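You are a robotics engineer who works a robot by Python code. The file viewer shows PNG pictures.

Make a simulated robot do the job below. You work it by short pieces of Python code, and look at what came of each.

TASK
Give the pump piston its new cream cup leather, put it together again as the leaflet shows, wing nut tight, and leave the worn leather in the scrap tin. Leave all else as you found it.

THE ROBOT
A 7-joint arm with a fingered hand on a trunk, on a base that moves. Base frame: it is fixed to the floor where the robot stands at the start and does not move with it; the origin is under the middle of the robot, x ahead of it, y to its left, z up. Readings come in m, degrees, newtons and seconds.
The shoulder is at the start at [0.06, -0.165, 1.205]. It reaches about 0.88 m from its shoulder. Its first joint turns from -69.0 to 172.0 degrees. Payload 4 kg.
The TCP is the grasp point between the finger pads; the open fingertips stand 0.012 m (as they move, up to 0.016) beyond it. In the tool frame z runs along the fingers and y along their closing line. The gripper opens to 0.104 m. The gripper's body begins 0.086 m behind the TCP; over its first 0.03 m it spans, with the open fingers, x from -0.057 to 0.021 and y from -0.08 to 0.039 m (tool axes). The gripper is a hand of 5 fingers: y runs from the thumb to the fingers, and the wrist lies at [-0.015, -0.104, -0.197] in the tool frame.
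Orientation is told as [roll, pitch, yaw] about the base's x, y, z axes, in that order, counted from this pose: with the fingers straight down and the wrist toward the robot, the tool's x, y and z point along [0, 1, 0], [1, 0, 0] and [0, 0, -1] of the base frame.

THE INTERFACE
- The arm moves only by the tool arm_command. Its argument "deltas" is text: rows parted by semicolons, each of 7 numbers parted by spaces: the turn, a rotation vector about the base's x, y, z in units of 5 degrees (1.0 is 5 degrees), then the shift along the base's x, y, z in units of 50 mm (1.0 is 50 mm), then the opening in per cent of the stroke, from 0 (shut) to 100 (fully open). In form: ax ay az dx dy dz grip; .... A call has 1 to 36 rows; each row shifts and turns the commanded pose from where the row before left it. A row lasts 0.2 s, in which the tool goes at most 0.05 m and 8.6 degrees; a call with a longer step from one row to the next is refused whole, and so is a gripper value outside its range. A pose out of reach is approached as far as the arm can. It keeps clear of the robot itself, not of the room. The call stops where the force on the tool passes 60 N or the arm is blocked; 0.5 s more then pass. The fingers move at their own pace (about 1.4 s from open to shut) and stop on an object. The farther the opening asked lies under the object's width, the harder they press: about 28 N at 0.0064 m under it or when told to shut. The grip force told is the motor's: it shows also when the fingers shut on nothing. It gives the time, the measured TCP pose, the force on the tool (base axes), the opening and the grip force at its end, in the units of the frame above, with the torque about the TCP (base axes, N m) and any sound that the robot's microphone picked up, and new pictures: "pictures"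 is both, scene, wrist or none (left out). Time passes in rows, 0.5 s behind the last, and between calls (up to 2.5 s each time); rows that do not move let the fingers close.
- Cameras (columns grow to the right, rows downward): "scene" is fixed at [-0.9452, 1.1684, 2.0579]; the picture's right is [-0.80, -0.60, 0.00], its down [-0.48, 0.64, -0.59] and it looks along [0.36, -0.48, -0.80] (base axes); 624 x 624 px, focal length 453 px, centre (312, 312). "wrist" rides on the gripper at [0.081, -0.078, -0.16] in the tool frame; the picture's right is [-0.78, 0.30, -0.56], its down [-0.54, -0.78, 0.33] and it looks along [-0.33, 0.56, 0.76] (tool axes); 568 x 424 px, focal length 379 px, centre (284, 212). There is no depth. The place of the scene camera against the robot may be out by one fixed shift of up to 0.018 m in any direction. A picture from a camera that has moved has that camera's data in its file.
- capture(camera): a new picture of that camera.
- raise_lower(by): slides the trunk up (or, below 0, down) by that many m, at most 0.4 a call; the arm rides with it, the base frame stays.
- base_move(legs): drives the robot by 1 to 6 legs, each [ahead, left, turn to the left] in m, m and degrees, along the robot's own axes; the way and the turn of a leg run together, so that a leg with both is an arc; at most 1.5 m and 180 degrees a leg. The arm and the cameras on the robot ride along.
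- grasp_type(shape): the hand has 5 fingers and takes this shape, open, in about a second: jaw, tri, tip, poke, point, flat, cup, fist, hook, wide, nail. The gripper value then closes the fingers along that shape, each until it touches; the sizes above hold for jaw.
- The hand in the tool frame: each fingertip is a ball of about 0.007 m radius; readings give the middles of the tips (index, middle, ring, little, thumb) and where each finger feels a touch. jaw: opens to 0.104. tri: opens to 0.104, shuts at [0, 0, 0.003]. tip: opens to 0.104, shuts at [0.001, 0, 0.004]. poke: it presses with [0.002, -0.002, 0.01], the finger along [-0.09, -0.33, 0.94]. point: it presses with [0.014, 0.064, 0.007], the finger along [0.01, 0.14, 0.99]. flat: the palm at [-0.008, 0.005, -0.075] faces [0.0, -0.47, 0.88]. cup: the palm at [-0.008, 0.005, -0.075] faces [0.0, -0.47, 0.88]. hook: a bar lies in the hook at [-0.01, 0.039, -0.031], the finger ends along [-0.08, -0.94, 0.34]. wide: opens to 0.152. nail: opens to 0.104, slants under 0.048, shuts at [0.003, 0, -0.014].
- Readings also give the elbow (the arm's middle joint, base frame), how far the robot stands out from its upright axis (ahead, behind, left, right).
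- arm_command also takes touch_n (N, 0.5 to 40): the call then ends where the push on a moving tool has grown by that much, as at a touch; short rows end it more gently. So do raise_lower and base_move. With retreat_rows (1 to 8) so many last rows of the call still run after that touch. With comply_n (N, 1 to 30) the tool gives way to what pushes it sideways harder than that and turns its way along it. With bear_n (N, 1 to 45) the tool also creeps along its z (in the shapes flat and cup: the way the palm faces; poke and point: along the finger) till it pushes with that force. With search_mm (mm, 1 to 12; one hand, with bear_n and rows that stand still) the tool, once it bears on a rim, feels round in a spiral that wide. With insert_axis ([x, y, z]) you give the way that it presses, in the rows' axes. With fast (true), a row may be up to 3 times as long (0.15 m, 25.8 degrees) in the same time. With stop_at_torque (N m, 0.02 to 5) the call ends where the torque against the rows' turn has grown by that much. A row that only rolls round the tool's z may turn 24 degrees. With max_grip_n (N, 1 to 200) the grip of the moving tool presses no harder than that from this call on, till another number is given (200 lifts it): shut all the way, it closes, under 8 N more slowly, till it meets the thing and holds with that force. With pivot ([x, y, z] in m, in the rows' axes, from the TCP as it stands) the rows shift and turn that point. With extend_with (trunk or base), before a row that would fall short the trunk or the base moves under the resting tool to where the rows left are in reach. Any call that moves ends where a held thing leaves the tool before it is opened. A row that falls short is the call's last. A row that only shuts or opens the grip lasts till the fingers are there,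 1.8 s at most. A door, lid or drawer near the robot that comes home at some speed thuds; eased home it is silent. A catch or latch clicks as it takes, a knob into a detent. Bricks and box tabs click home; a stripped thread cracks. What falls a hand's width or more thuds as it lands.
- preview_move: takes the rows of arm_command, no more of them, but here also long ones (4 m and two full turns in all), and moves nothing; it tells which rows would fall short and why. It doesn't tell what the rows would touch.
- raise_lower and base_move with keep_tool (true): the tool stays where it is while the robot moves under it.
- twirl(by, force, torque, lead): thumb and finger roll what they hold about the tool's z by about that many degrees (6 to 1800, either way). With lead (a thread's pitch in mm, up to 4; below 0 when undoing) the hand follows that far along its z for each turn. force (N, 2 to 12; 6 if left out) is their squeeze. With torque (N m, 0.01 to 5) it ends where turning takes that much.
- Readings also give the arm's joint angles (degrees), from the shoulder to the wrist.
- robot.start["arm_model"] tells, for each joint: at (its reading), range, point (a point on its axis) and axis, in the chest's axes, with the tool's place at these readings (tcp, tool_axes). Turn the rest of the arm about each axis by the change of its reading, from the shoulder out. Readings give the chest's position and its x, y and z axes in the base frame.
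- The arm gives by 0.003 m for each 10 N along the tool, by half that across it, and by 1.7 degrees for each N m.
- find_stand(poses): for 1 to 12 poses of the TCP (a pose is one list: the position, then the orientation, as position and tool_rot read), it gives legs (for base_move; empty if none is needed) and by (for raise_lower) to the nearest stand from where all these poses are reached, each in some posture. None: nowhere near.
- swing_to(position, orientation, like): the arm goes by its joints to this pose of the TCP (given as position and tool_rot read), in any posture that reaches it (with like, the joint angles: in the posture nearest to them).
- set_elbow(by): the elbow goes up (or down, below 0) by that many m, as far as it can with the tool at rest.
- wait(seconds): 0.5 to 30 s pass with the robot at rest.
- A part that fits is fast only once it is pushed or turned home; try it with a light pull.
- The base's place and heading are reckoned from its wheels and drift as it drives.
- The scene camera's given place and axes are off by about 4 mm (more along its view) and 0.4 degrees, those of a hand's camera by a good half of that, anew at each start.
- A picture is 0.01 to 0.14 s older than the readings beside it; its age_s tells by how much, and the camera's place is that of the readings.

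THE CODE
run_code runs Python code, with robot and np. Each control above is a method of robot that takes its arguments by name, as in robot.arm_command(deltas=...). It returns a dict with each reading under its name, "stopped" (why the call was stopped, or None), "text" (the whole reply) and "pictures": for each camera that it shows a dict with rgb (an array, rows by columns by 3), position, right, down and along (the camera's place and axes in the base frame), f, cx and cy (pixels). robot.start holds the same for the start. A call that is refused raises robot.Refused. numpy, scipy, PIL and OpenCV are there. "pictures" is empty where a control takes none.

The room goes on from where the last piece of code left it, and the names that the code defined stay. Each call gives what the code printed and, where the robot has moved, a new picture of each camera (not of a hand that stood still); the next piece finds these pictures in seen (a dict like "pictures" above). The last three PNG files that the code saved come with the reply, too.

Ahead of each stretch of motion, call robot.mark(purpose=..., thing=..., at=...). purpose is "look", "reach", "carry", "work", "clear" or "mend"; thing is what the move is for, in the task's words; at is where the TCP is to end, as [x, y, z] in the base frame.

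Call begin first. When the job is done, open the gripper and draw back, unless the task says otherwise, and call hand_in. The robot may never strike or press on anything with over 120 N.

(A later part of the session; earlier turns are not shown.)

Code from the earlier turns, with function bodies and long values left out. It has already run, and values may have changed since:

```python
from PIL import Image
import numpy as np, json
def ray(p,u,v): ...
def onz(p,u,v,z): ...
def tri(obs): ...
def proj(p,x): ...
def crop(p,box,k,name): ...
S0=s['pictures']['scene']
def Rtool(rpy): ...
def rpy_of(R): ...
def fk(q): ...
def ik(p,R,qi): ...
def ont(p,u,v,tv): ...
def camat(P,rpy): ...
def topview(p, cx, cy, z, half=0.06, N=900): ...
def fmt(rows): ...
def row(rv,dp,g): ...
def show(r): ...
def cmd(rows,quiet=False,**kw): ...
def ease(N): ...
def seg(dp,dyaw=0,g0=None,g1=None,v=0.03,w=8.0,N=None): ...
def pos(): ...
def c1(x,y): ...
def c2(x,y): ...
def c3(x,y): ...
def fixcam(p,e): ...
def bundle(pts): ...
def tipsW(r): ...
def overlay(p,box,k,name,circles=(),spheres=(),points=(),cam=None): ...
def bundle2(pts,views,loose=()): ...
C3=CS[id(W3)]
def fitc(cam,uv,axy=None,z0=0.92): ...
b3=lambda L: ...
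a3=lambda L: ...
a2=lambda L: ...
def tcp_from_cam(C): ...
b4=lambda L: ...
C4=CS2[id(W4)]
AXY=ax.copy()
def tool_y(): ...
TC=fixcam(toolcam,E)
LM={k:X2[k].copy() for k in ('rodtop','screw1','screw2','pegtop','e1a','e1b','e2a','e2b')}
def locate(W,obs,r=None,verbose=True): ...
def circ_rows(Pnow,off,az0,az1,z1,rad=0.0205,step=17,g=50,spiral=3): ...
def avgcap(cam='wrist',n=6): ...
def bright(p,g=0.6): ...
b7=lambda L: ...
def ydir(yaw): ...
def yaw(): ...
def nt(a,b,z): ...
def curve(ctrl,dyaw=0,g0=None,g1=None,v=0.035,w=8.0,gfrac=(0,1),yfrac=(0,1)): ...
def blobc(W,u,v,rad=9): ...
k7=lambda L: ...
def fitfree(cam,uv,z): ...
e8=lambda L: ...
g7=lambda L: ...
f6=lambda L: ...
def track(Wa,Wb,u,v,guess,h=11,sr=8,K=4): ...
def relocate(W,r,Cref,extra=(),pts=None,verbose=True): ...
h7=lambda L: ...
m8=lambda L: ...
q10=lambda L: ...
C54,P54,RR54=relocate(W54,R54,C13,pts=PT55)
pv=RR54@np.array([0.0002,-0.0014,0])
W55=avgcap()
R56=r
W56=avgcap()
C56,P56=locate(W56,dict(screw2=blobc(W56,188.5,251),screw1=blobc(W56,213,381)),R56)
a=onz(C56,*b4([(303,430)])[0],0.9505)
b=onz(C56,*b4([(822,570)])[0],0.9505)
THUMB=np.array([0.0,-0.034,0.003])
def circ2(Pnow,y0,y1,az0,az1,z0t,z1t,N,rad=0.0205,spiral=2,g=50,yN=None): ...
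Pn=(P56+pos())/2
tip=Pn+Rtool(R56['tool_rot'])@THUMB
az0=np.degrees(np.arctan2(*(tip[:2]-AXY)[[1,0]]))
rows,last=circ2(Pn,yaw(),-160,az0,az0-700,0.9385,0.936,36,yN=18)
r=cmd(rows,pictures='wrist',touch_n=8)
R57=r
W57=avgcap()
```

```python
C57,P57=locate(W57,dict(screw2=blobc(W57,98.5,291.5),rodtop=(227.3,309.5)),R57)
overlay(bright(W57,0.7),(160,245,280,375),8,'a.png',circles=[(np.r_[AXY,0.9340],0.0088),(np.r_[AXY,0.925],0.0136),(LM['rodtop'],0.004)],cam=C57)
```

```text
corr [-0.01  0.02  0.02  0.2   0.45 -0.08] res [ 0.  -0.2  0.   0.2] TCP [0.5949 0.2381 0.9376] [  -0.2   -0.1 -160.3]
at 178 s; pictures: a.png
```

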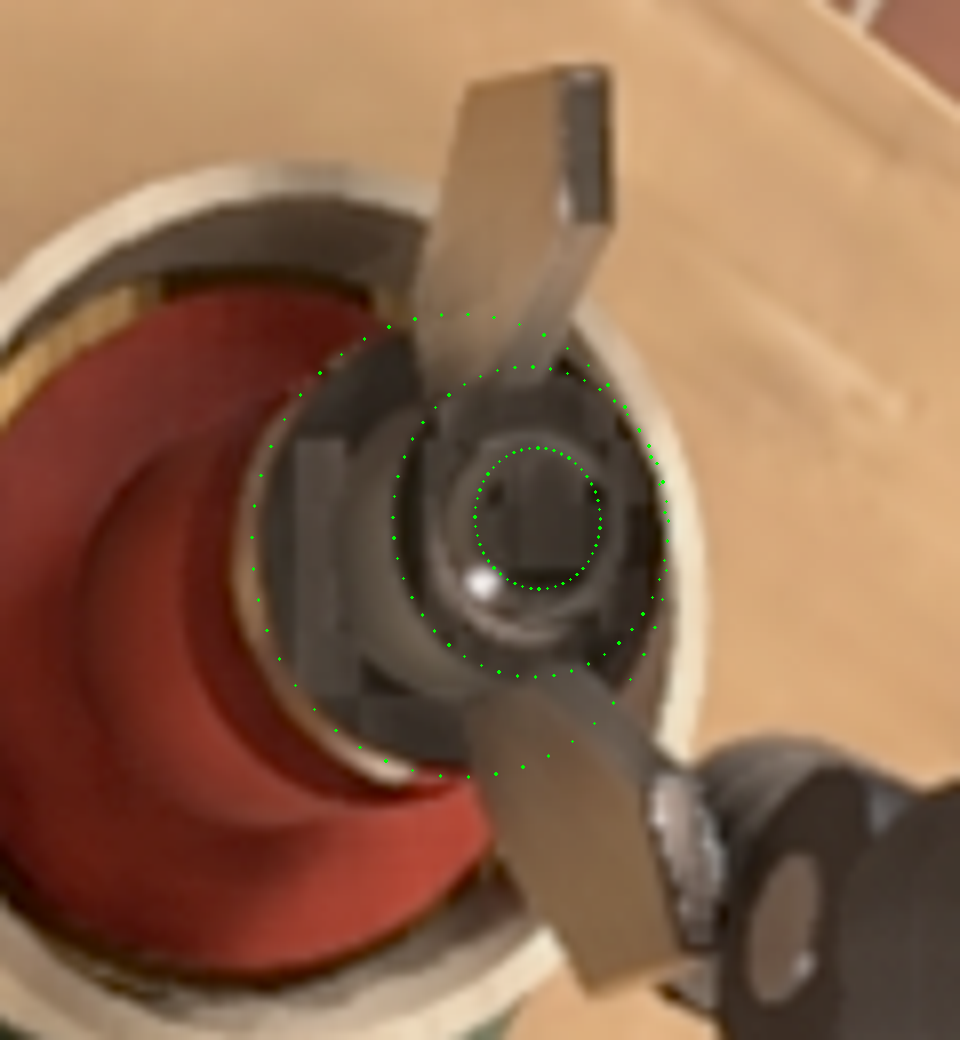

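```python
z8=lambda L:[(160+x/8,245+y/8) for x,y in L]
a=onz(C57,*z8([(585,222)])[0],0.948);b=onz(C57,*z8([(675,785)])[0],0.948);print('wing',np.degrees(np.arctan2(*(b-a)[[1,0]])))
Pn=(P57+pos())/2;tip=Pn+Rtool(R57['tool_rot'])@THUMB;az0=np.degrees(np.arctan2(*(tip[:2]-AXY)[[1,0]]));print(tip,az0)
rows,last=circ2(Pn,yaw(),-152,az0,az0-655,0.9355,0.9335,35,spiral=5)
robot.mark(purpose="work",thing="wing nut",at=list(last))
r=cmd(rows,pictures='wrist',touch_n=8);R58=r;W58=avgcap()
```

```text
wing 54.10912479097914
[0.6266 0.2489 0.9345] 88.88316896575446
t 187.9 P [0.5776, 0.2181, 0.9369] rot [0.0, -0.1, -152.1] F [-1.4, -4.6, 1.6] T [0.08, -0.08, -0.14] w 0.0492 gf 0.1 stop None
    fingertips: [[0.009, 0.0326, 0.0036], [-0.0087, 0.0337, 0.0046], [-0.0248, -0.0069, -0.0548], [-0.0359, -0.008, -0.0621], [0.0014, -0.0301, 0.0024]]
    touch: [-, -, -, -, [-0.001, -0.0422, -0.0049]]
    joint angles: [95.7, 15.0, -111.3, 80.6, -53.7, 96.9, 46.3]
    joints allow a turn about the tool's z of: [120.0, -220.0]
at 188 s; pictures: scene, wrist
```

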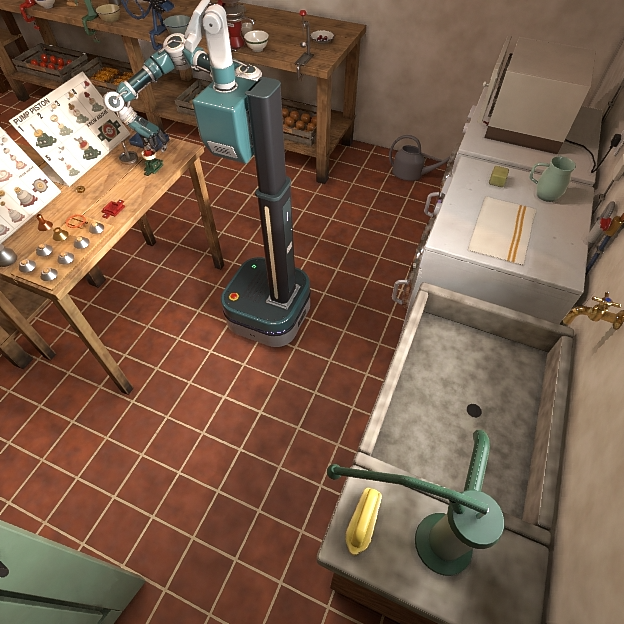

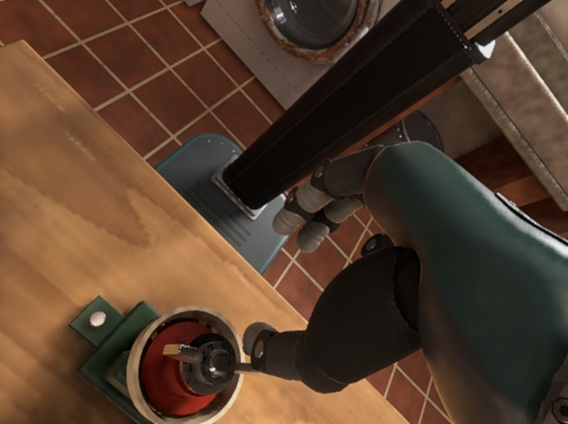

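```python
crop(bright(W58,0.7),(150,315,280,424),8,'b.png')
C58,P58=locate(W58,dict(screw2=blobc(W58,97.5,319)),R58)
overlay(bright(W58,0.7),(150,315,280,424),8,'a.png',circles=[(np.r_[AXY,0.9313],0.0088),(np.r_[AXY,0.9222],0.0136),(LM['rodtop'],0.004)],cam=C58)
```

```text
corr [-0.06 -0.05 -0.01 -0.54  0.78 -0.49] res [-0.1  0.2] TCP [0.5781 0.2183 0.9373] [   0.    -0.3 -152.1]
at 188 s; pictures: b.png, a.png
```

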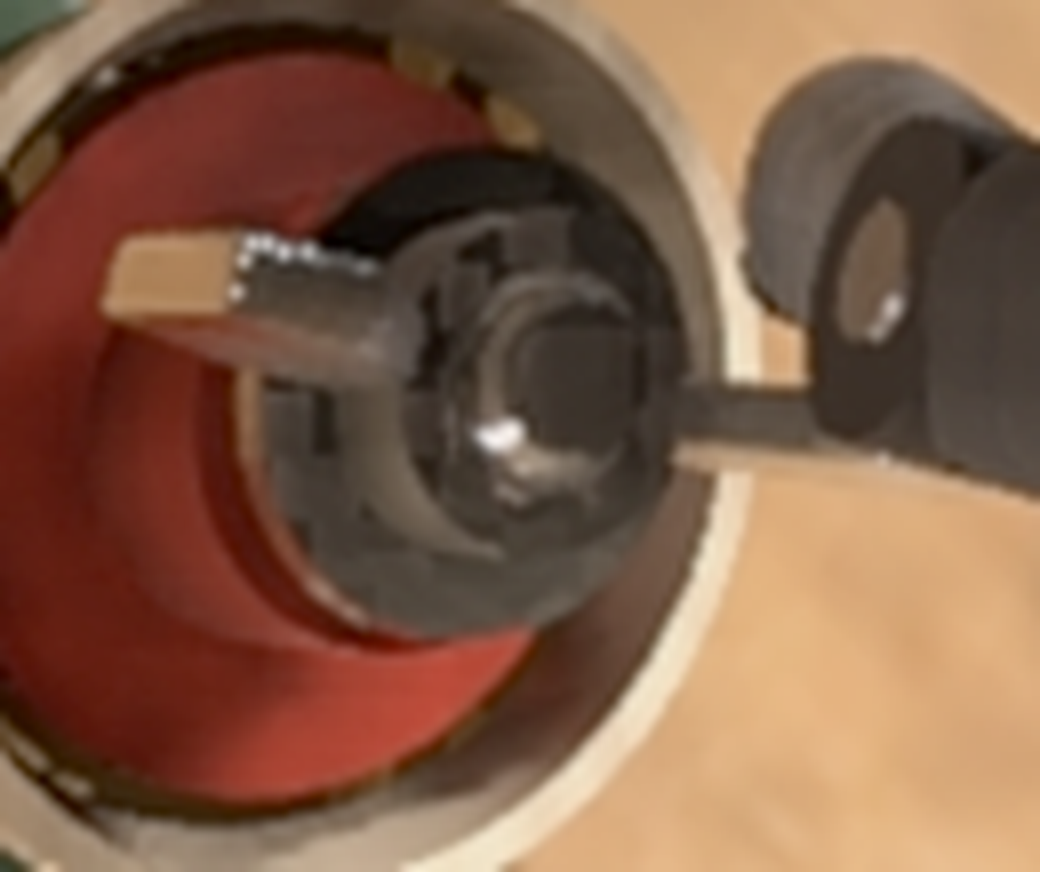

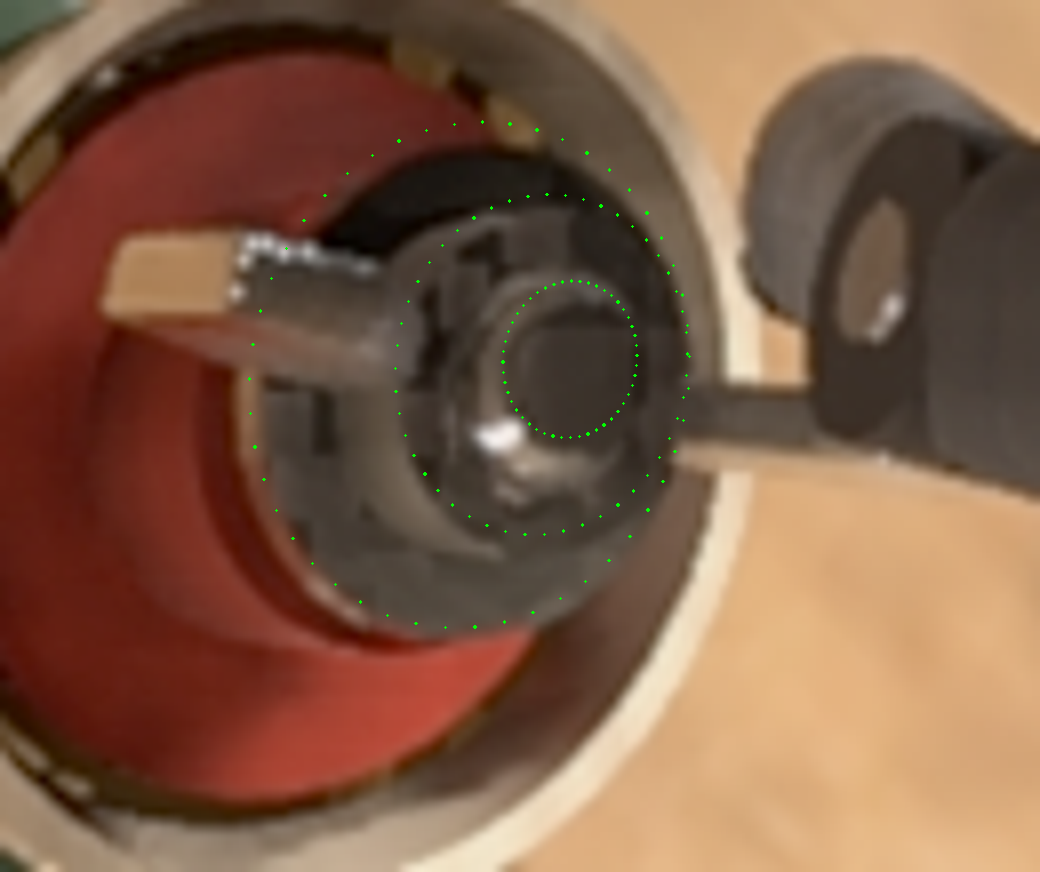

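```python
y8=lambda L:[(150+x/8,315+y/8) for x,y in L]
C58,P58=locate(W58,dict(screw2=blobc(W58,97.5,319),rodtop=y8([(573,382)])[0]),R58)
a=onz(C58,*y8([(237,268)])[0],0.9455);b=onz(C58,*y8([(885,425)])[0],0.9455);wa=np.degrees(np.arctan2(*(b-a)[[1,0]]));print('wing',wa)
y1=wa-270-10
tgt=np.r_[AXY,0.9303]-0.0008*ydir(y1);print(y1,tgt)
robot.mark(purpose="reach",thing="wing nut",at=list(tgt))
A=P58;back=0.007*ydir(wa+90)
rows=curve([A,A+back+[0,0,0.03],A+back+[0,0,0.045],np.r_[tgt[:2],0.985],np.r_[tgt[:2],0.96],tgt+[0,0,0.008]],dyaw=y1-yaw(),g1=44,v=0.012)
Q=np.cumsum(np.array(rows)[:,3:6]*0.05,0)+A;T_=Q+Rtool([0,0,yaw()])@THUMB
print(np.c_[T_[:,2]-0.007,(T_[:,:2]-AXY)@ydir(wa)[:2],(T_[:,:2]-AXY)@ydir(wa+90)[:2]])
```

```text
corr [-0.09 -0.09 -0.11 -0.75 -0.    0.2 ] res [-0.2  1.2 -0.  -0.9] TCP [0.5775 0.2176 0.9368] [  -0.    -0.2 -152.1]
wing 128.62228422499402
-151.37771577500598 [0.6268 0.2273 0.9303]
[[ 0.9325  0.0167  0.0116]
 [ 0.9441  0.0163  0.013 ]
 [ 0.9552  0.0143  0.0104]
 [ 0.9623  0.0103  0.0023]
 [ 0.9643  0.0054 -0.008 ]
 [ 0.9621  0.0007 -0.0184]
 [ 0.9556 -0.0033 -0.0272]
 [ 0.9456 -0.0057 -0.0325]
 [ 0.9341 -0.0064 -0.0341]
 [ 0.9283 -0.0065 -0.0342]]
at 188 s; pictures: none, as the robot has not moved
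```

```python
r=cmd(rows+[row([0,0,0],[0,0,-0.005],42),row([0,0,0],[0,0,-0.003],40)],pictures='wrist');R59=r;W59=avgcap()
overlay(bright(W59,0.7),(215,215,345,355),8,'a.png',circles=[(np.array([0,0.0008,-0.001]),0.0088),(np.array([0,0.0008,0.008]),0.0136),(np.array([0,0.0008,-0.0043]),0.004)],cam=TC)
```

```text
t 190.8 P [0.6269, 0.2273, 0.9283] rot [-0.2, -0.2, -151.4] F [0.6, 0.2, 0.4] T [0.0, 0.01, -0.01] w 0.042 gf 0.1 stop None
    fingertips: [[0.0082, 0.0273, 0.0039], [-0.0089, 0.0277, 0.0044], [-0.0246, -0.0074, -0.0559], [-0.0359, -0.008, -0.0621], [-0.0008, -0.0285, 0.0036]]
    joint angles: [93.1, 10.4, -111.1, 66.0, -55.9, 102.1, 37.5]
    joints allow a turn about the tool's z of: [130.0, -210.0]
at 191 s; pictures: scene, wrist, a.png
```

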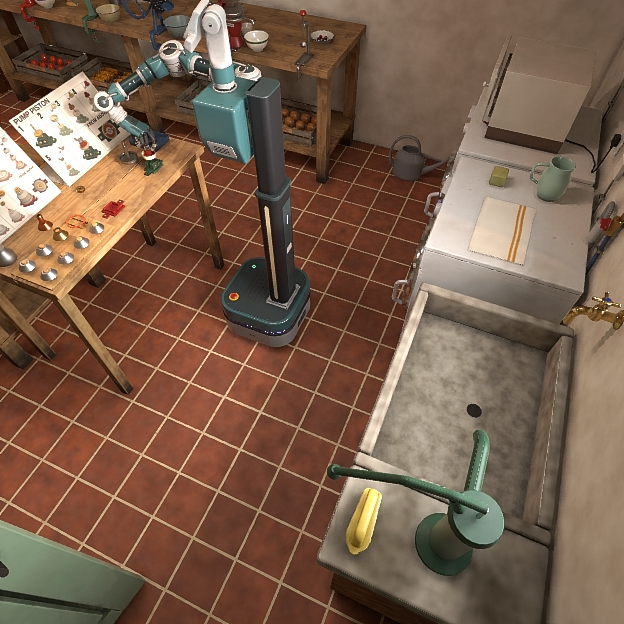

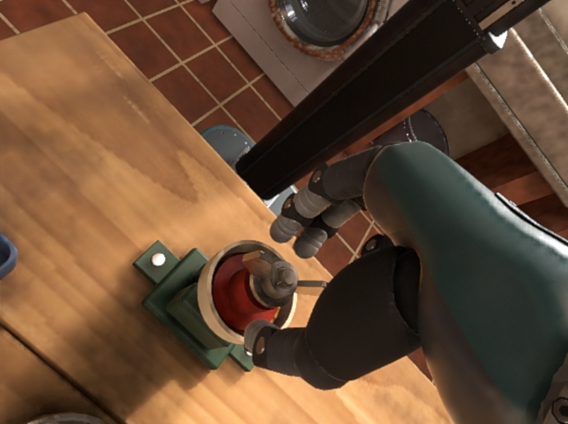

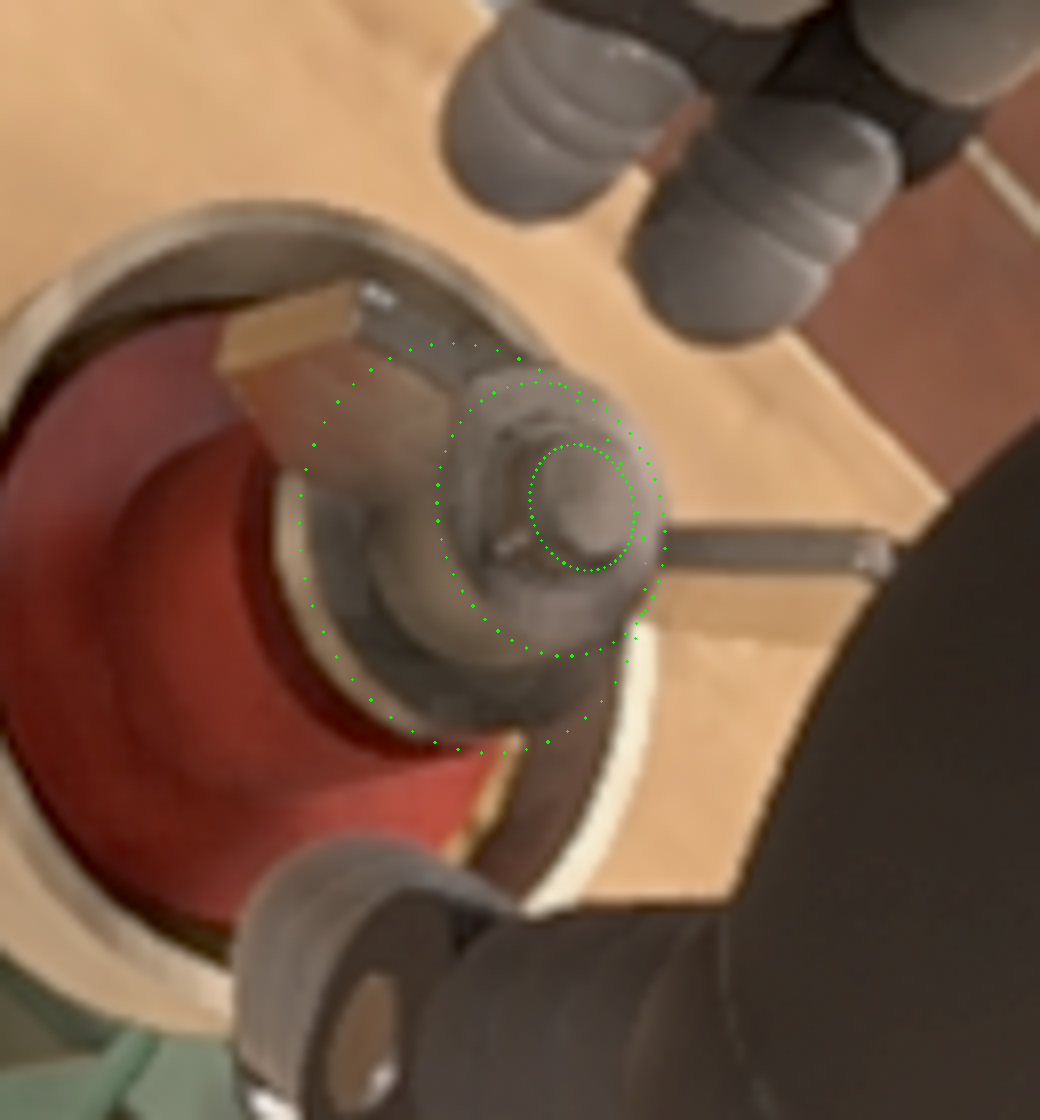

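```python
r=cmd([row([0,0,0],[0,0,0],0)]*3,max_grip_n=28)
robot.mark(purpose="work",thing="wing nut",at=[0.627,0.227,0.930])
pv=tool_y()*0.002
r=cmd([row([0,0,-3],[0,0,0],0)]*20,pictures='wrist',stop_at_torque=0.3,pivot=list(pv));R60=r;W60=avgcap()
crop(bright(W60,0.7),(215,215,345,355),8,'a.png')
```

```text
t 192.9 P [0.6267, 0.2276, 0.9296] rot [-0.2, -0.3, -151.4] F [-1.2, -1.3, 4.2] T [-0.03, 0.02, -0.03] w 0.0136 gf 9.1 stop None
    mean force: [-0.83, -0.37, 1.32]
    fingertips: [[0.0084, 0.0134, 0.0036], [-0.0085, 0.016, 0.0041], [-0.0251, -0.0062, -0.059], [-0.0354, -0.0069, -0.0648], [0.0005, -0.0122, 0.0028]]
    touch: [[0.0072, 0.0103, 0.0085], [-0.0051, 0.0129, 0.0108], -, -, [-0.0011, -0.008, 0.0042]]
    joint angles: [93.1, 10.4, -111.0, 65.9, -55.7, 102.4, 37.5]
    joints allow a turn about the tool's z of: [130.0, -210.0]
t 199.0 P [0.6259, 0.2253, 0.9287] rot [0.4, -0.8, 157.5] F [-0.6, -2.4, 1.5] T [0.06, 0.12, 0.27] w 0.0076 gf 28.0 stop stopped in row 18: the torque grew by the amount asked; the commanded pose is now the measured one
    fingertips: [[0.0102, 0.0096, 0.0041], [-0.0131, 0.0128, 0.0044], [-0.0255, -0.0041, -0.0647], [-0.0367, -0.0066, -0.0711], [-0.0005, -0.0101, 0.0018]]
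    touch: [[0.0066, 0.0115, 0.0113], [-0.0126, 0.0102, 0.0052], -, -, [0.0006, -0.0074, 0.0017]]
    joint angles: [93.3, 23.9, -109.9, 74.7, -43.7, 79.6, 76.3]
    joints allow a turn about the tool's z of: [80.0, -270.0]
    stopped in row 18: the torque grew by the amount asked; the commanded pose is now the measured one
at 199 s; pictures: scene, wrist, a.png
```

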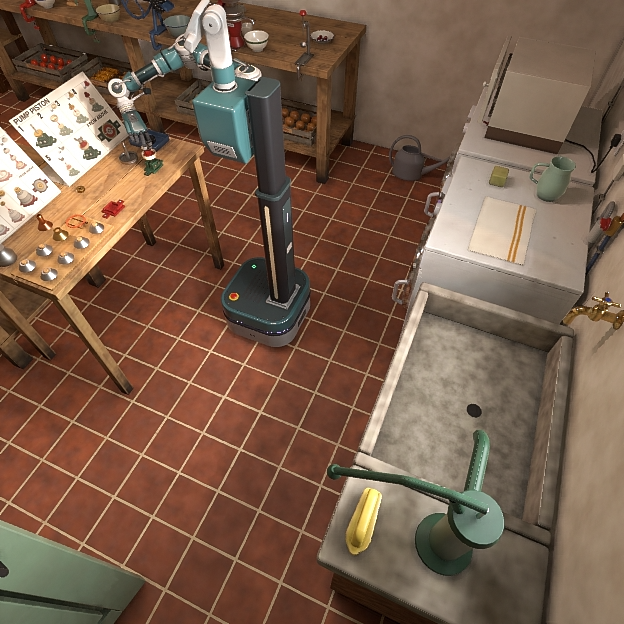

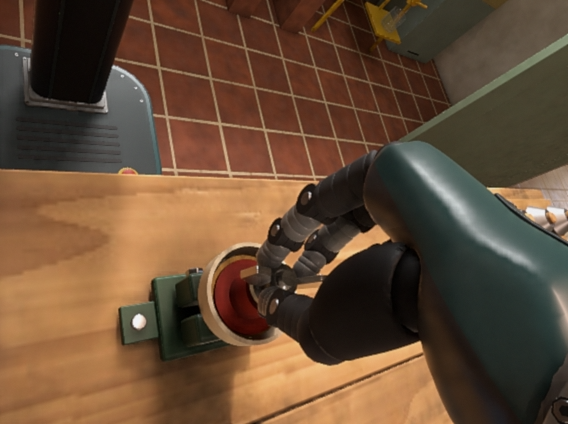

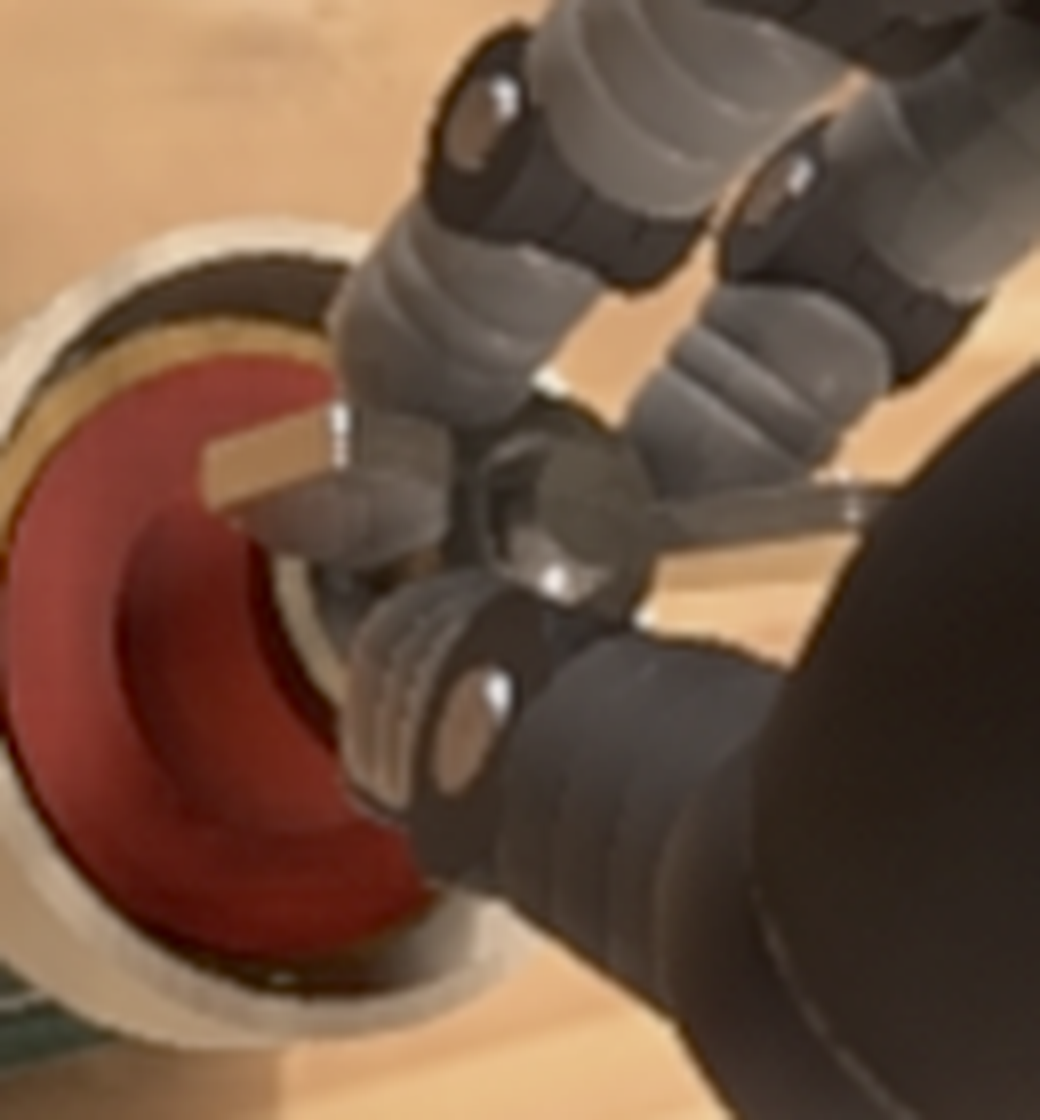

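```python
C60,P60=locate(W60,dict(screw2=blobc(W60,139,321.5),rodtop=b4([(592,497)])[0]),R60)
def wingang(C,p1,p2):
    a=onz(C,*p1,0.9455);b=onz(C,*p2,0.9455);return np.degrees(np.arctan2(*(b-a)[[1,0]]))%180
print('now',wingang(C60,*b4([(338,435),(852,505)])))
C59,P59=locate(W59,dict(screw2=blobc(W59,158,259.5)),R59)
print('before',wingang(C59,*b4([(358,305),(868,553)])))
print('as found',wingang(C4,*b4([(343,312),(830,625)])),wingang(C3,*a3([(700,128),(1020,327)])))
```

```text
corr [-0.02  0.06  0.01  0.36  0.96  0.51] res [ 0.4 -0.3 -0.2  0.4] TCP [0.6271 0.2265 0.9295] [  0.3  -0.9 157.5]
now 89.97622657159079
corr [ 0.01  0.03 -0.    0.44 -0.14  0.16] res [ 0.1 -0. ] TCP [0.6268 0.228  0.9279] [  -0.1   -0.2 -151.3]
before 125.05239163816616
as found 102.00947902185145 101.02552472470505
at 199 s; pictures: none, as the robot has not moved
```

```python
pv=Rtool(R60['tool_rot']).T@(LM['rodtop']-P60);print(pv)
pv=LM['rodtop']-P60;pv[2]=0
r=cmd([row([0,0,-2],[0,0,0],0)]*9,pictures='wrist',stop_at_torque=0.14,pivot=list(pv));R61=r;W61=avgcap()
crop(bright(W61,0.7),(215,215,345,355),8,'a.png')
```

```text
[ 0.      0.0011 -0.005 ]
t 200.7 P [0.6269, 0.2257, 0.9291] rot [0.5, -0.9, 150.9] F [-0.1, -4.0, 0.8] T [0.03, 0.14, 0.36] w 0.0081 gf 28.0 stop stopped in row 5: the torque grew by the amount asked; the commanded pose is now the measured one
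    fingertips: [[0.0091, 0.0097, 0.0033], [-0.0135, 0.0132, 0.0046], [-0.0255, -0.0041, -0.0647], [-0.0367, -0.0066, -0.0711], [-0.0005, -0.0101, 0.0018]]
    touch: [[0.006, 0.0117, 0.0108], [-0.0122, 0.0112, 0.0072], -, -, [0.0001, -0.0066, 0.0023]]
    joint angles: [93.6, 26.1, -110.1, 77.2, -43.3, 75.3, 81.5]
    joints allow a turn about the tool's z of: [70.0, -270.0]
    stopped in row 5: the torque grew by the amount asked; the commanded pose is now the measured one
at 201 s; pictures: scene, wrist, a.png
```

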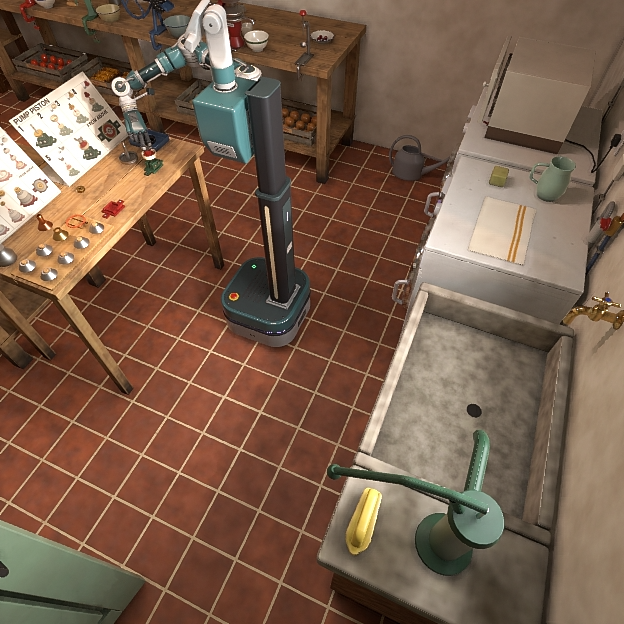

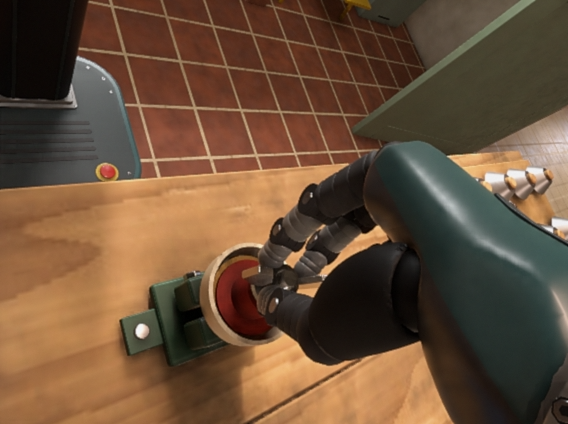

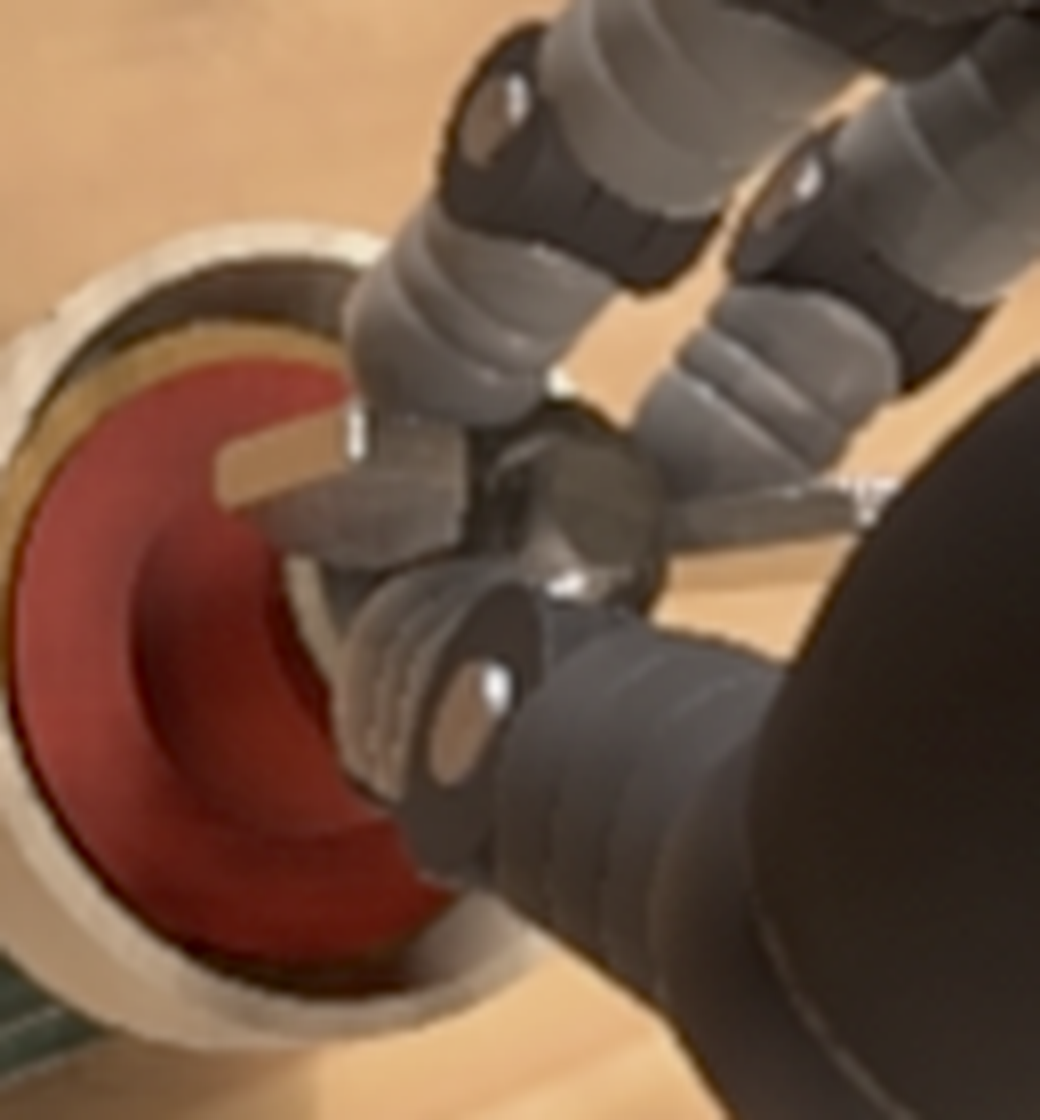

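```python
C61,P61=locate(W61,dict(screw2=blobc(W61,142,331),rodtop=b4([(605,497)])[0]),R61)
print('wing',wingang(C61,*b4([(354,430),(870,502)])))
pv=LM['rodtop']-P61;pv[2]=0
r=cmd([row([0,0,-2],[0,0,0],0)]*12,pictures='wrist',stop_at_torque=0.22,pivot=list(pv));R62=r;W62=avgcap()
crop(bright(W62,0.7),(215,215,345,355),8,'a.png')
```

```text
corr [ 0.02  0.04  0.03 -0.15  0.52  0.82] res [ 0.4 -0.5 -0.3  0.5] TCP [0.6269 0.2258 0.929 ] [  0.6  -1.  150.7]
wing 83.09585838283677
t 203.4 P [0.6258, 0.2223, 0.9303] rot [0.8, -1.3, 126.6] F [-1.8, -5.1, 1.1] T [0.21, 0.16, 0.09] w 0.0076 gf 28.0 stop None
    fingertips: [[0.0104, 0.0083, 0.0038], [-0.0073, 0.0183, 0.0049], [-0.0255, -0.0041, -0.0647], [-0.0367, -0.0066, -0.0711], [0.0008, -0.0086, 0.002]]
    touch: [[0.0067, 0.0116, 0.0126], [-0.004, 0.0161, 0.012], -, -, [0.0018, -0.0054, 0.0016]]
    joint angles: [95.7, 33.5, -112.5, 87.4, -44.1, 57.8, 101.6]
    joints allow a turn about the tool's z of: [50.0, -300.0]
at 203 s; pictures: scene, wrist, a.png
```

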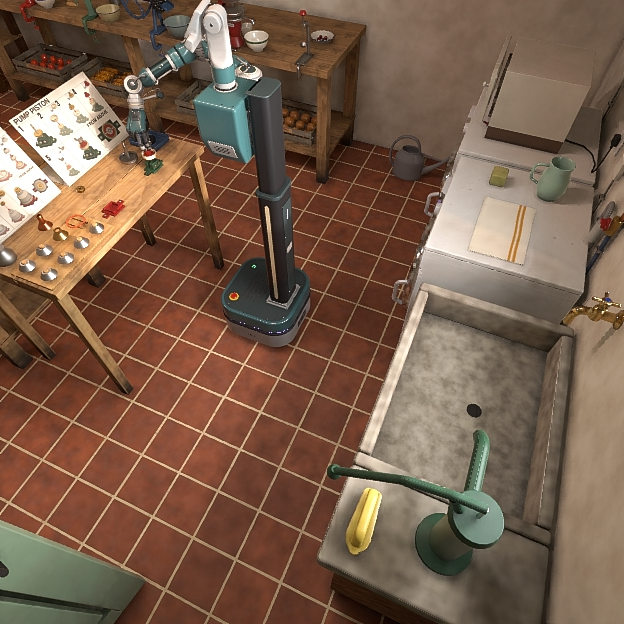

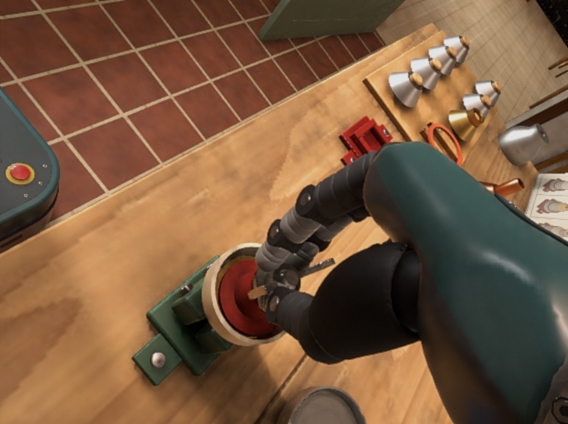

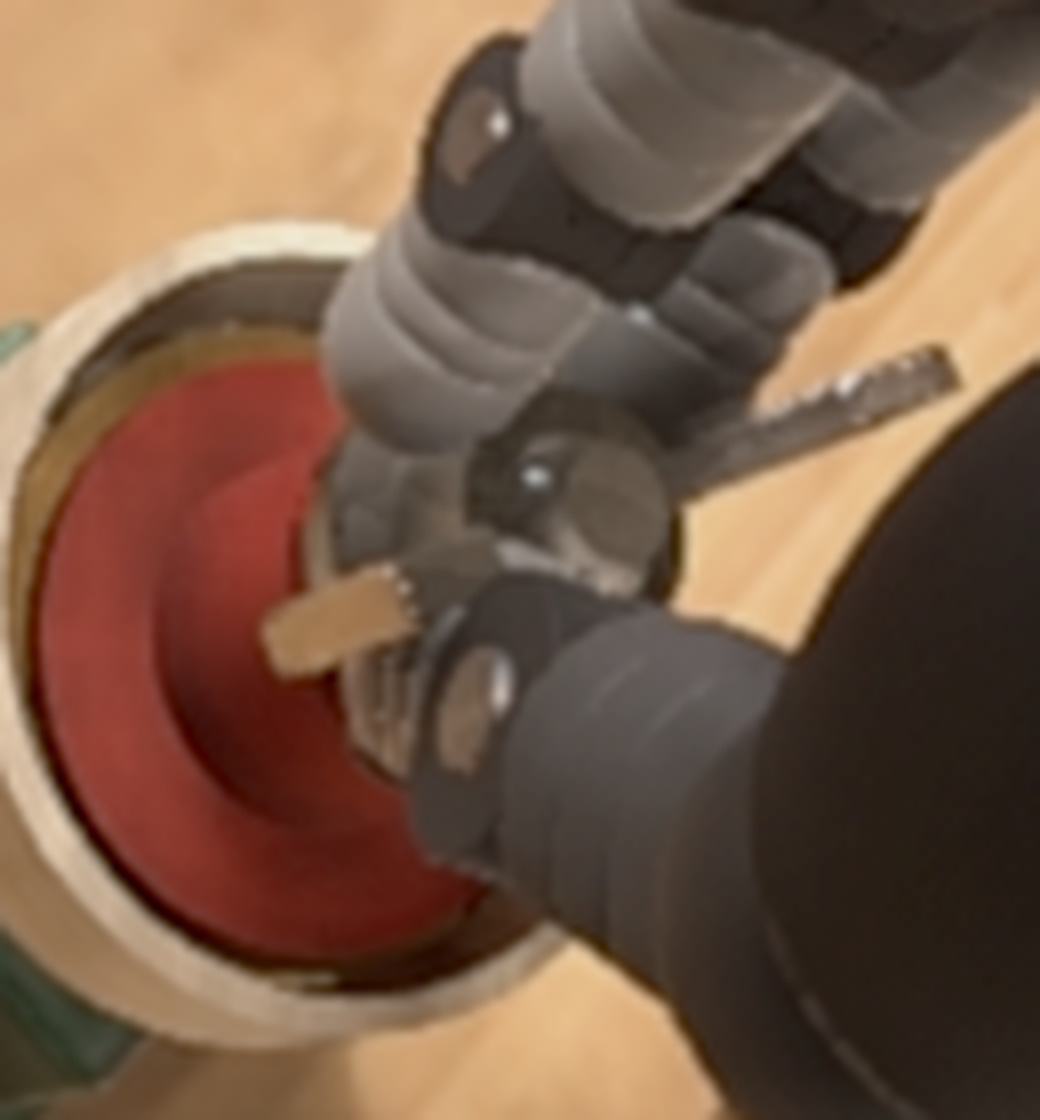

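```python
C62,P62=locate(W62,dict(screw2=blobc(W62,159,359.5),rodtop=b4([(617,503)])[0]),R62)
print('wing',wingang(C62,*b4([(402,598),(845,395)])))
overlay(bright(W62,0.7),(215,215,345,355),8,'a.png',circles=[(np.r_[AXY,0.9313],0.0088),(np.r_[AXY,0.9222],0.0136),(LM['rodtop'],0.004)],cam=C62)
print(R62['text'])
```

```text
corr [ 0.05  0.09 -0.06  0.66 -0.5   1.06] res [ 0.7  0.1 -0.5 -0.2] TCP [0.6258 0.2241 0.9301] [  0.8  -1.4 126.6]
wing 84.77260190239458
time: 203.4
position: [0.6258, 0.2223, 0.9303]
tool_rot: [0.8, -1.3, 126.6]
contact_force: [-1.8, -5.1, 1.1]
wrist_torque: [0.21, 0.16, 0.09]
grip_width: 0.0076
grip_force: 28.0
shape: tri
fingertips: [[0.0104, 0.0083, 0.0038], [-0.0073, 0.0183, 0.0049], [-0.0255, -0.0041, -0.0647], [-0.0367, -0.0066, -0.0711], [0.0008, -0.0086, 0.002]]
touch: [[0.0067, 0.0116, 0.0126], [-0.004, 0.0161, 0.012], -, -, [0.0018, -0.0054, 0.0016]]
joint angles: [95.7, 33.5, -112.5, 87.4, -44.1, 57.8, 101.6]
elbow: [0.56, -0.1194, 1.2304]
joints allow a turn about the tool's z of: [50.0, -300.0]
trunk travel left (down, up): [-0.702, 0.208]
robot x, y, heading: [0.138, 0.1264, 14.0]
stands out: [0.616, 0.24, 0.24, 0.419]
chest position: [0.1394, 0.1179, 1.2065]
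chest axes: [[0.9708, 0.24, -0.002], [-0.24, 0.9708, 0.0032], [0.0027, -0.0026, 1.0]]
at 203 s; pictures: a.png
```

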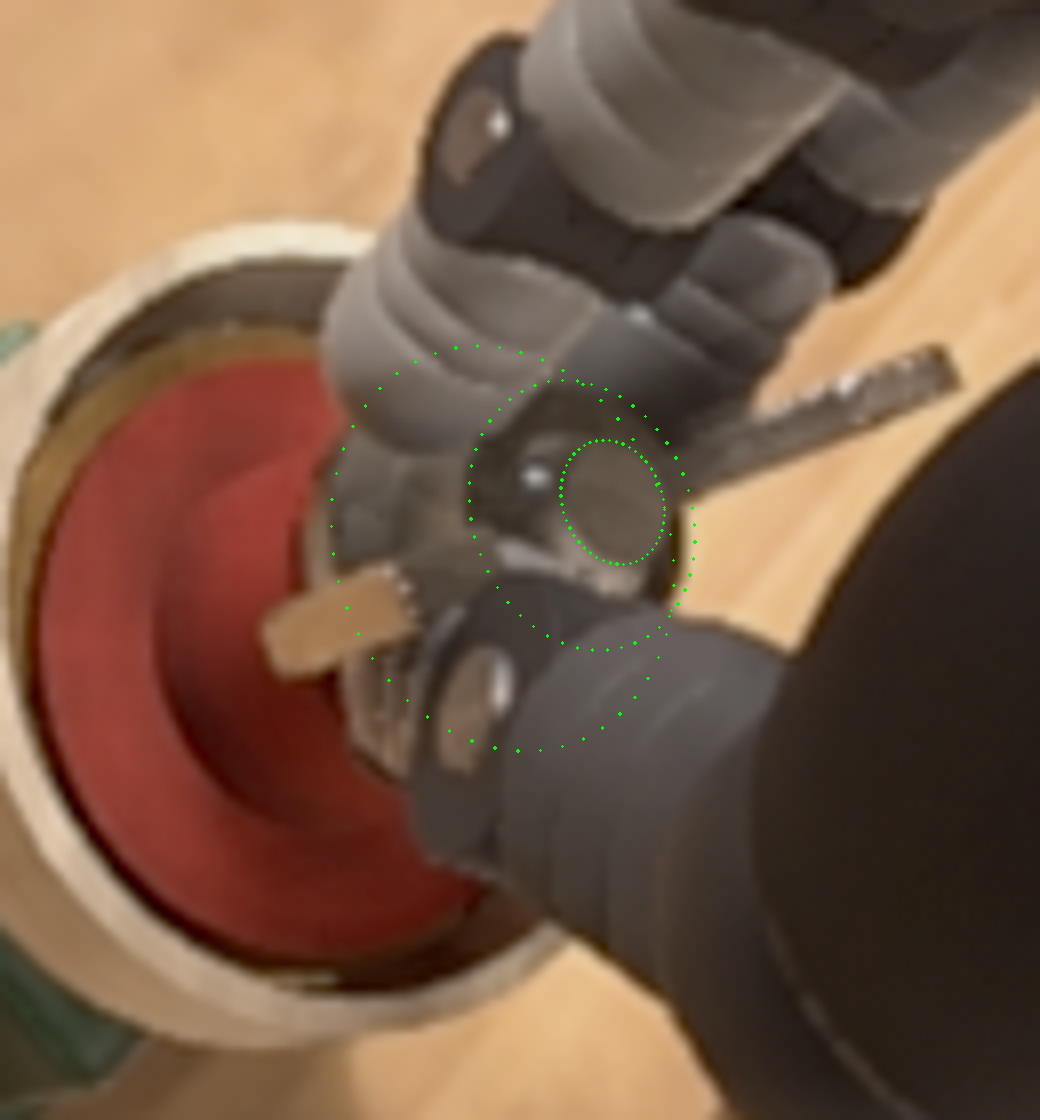

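```python
A=pos();Bp=np.array([0.59,0.215,1.06])
robot.mark(purpose="clear",thing="wing nut",at=list(Bp))
r=cmd([row([0,0,0],[0,0,0],56)],pictures='wrist');R63=r;W63=avgcap()
A=pos()
rows=curve([A,A+[0,0,0.08],Bp],dyaw=56,g1=100,v=0.025,yfrac=(0.3,1),gfrac=(0.1,0.9))
print(robot.preview_move(deltas=fmt(rows))['text'][:200])
print(np.c_[np.cumsum(np.array(rows)[:,3:6]*0.05,0)+A,np.cumsum(np.array(rows)[:,2]*5)])
r=cmd(rows,pictures='both');R64=r;W64=avgcap();S64=avgcap('scene')
crop(bright(W63,0.7),(195,215,345,365),7,'a.png')
crop(bright(W64,0.8),(60,250,260,410),5,'b.png')
a=Image.fromarray(S0['rgb']).crop((0,60,220,300)).resize((660,720),Image.LANCZOS);b=Image.fromarray(S64['rgb']).crop((0,60,220,300)).resize((660,720),Image.LANCZOS)
Image.fromarray(np.hstack([a,b])).save('c.png')
```

```text
t 206.2 P [0.625, 0.2225, 0.9299] rot [0.6, -0.8, 126.3] F [-0.8, -1.1, 0.8] T [0.01, 0.0, 0.03] w 0.0574 gf 0.1 stop None
    mean force: [-0.98, -1.21, 0.46]
    fingertips: [[0.0088, 0.0362, 0.0036], [-0.0084, 0.0364, 0.0034], [-0.0251, -0.0072, -0.0559], [-0.036, -0.0074, -0.0624], [-0.0009, -0.0381, 0.0021]]
    joint angles: [96.1, 33.9, -112.8, 88.3, -44.8, 57.1, 102.3]
    joints allow a turn about the tool's z of: [50.0, -300.0]
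every row is in reach
fingertips at the last pose, as now bent (base frame): [[0.555, 0.206, 1.056], [0.555, 0.223, 1.056], [0.597, 0.242, 1.115], [0.598, 0.253, 1.121], [0.629, 0.218, 1.057]]
[[ 0.6249  0.2225  0.9368  0.    ]
 [ 0.6244  0.2224  0.9505  0.    ]
 [ 0.6233  0.2221  0.9641  0.    ]
 [ 0.6215  0.2217  0.9777  4.    ]
 [ 0.619   0.2212  0.9912 12.    ]
 [ 0.6157  0.2205  1.0045 20.    ]
 [ 0.6116  0.2196  1.0175 28.    ]
 [ 0.6066  0.2186  1.0303 36.    ]
 [ 0.6006  0.2173  1.0426 44.    ]
 [ 0.5938  0.2158  1.0543 52.    ]
 [ 0.59    0.215   1.06   56.    ]]
t 208.8 P [0.5905, 0.2183, 1.0592] rot [0.1, -0.6, -177.7] F [-0.1, 0.0, 0.9] T [0.02, -0.01, 0.03] w 0.0986 gf 0.1 stop None
    fingertips: [[0.0093, 0.0587, 0.0033], [-0.0071, 0.0591, 0.0047], [-0.0251, -0.0072, -0.0559], [-0.036, -0.0074, -0.0624], [0.0002, -0.0593, 0.0013]]
    joint angles: [103.6, 22.3, -102.3, 80.4, -41.7, 99.6, 69.5]
    joints allow a turn about the tool's z of: [110.0, -250.0]
at 209 s; pictures: scene, wrist, a.png, b.png, c.png
```

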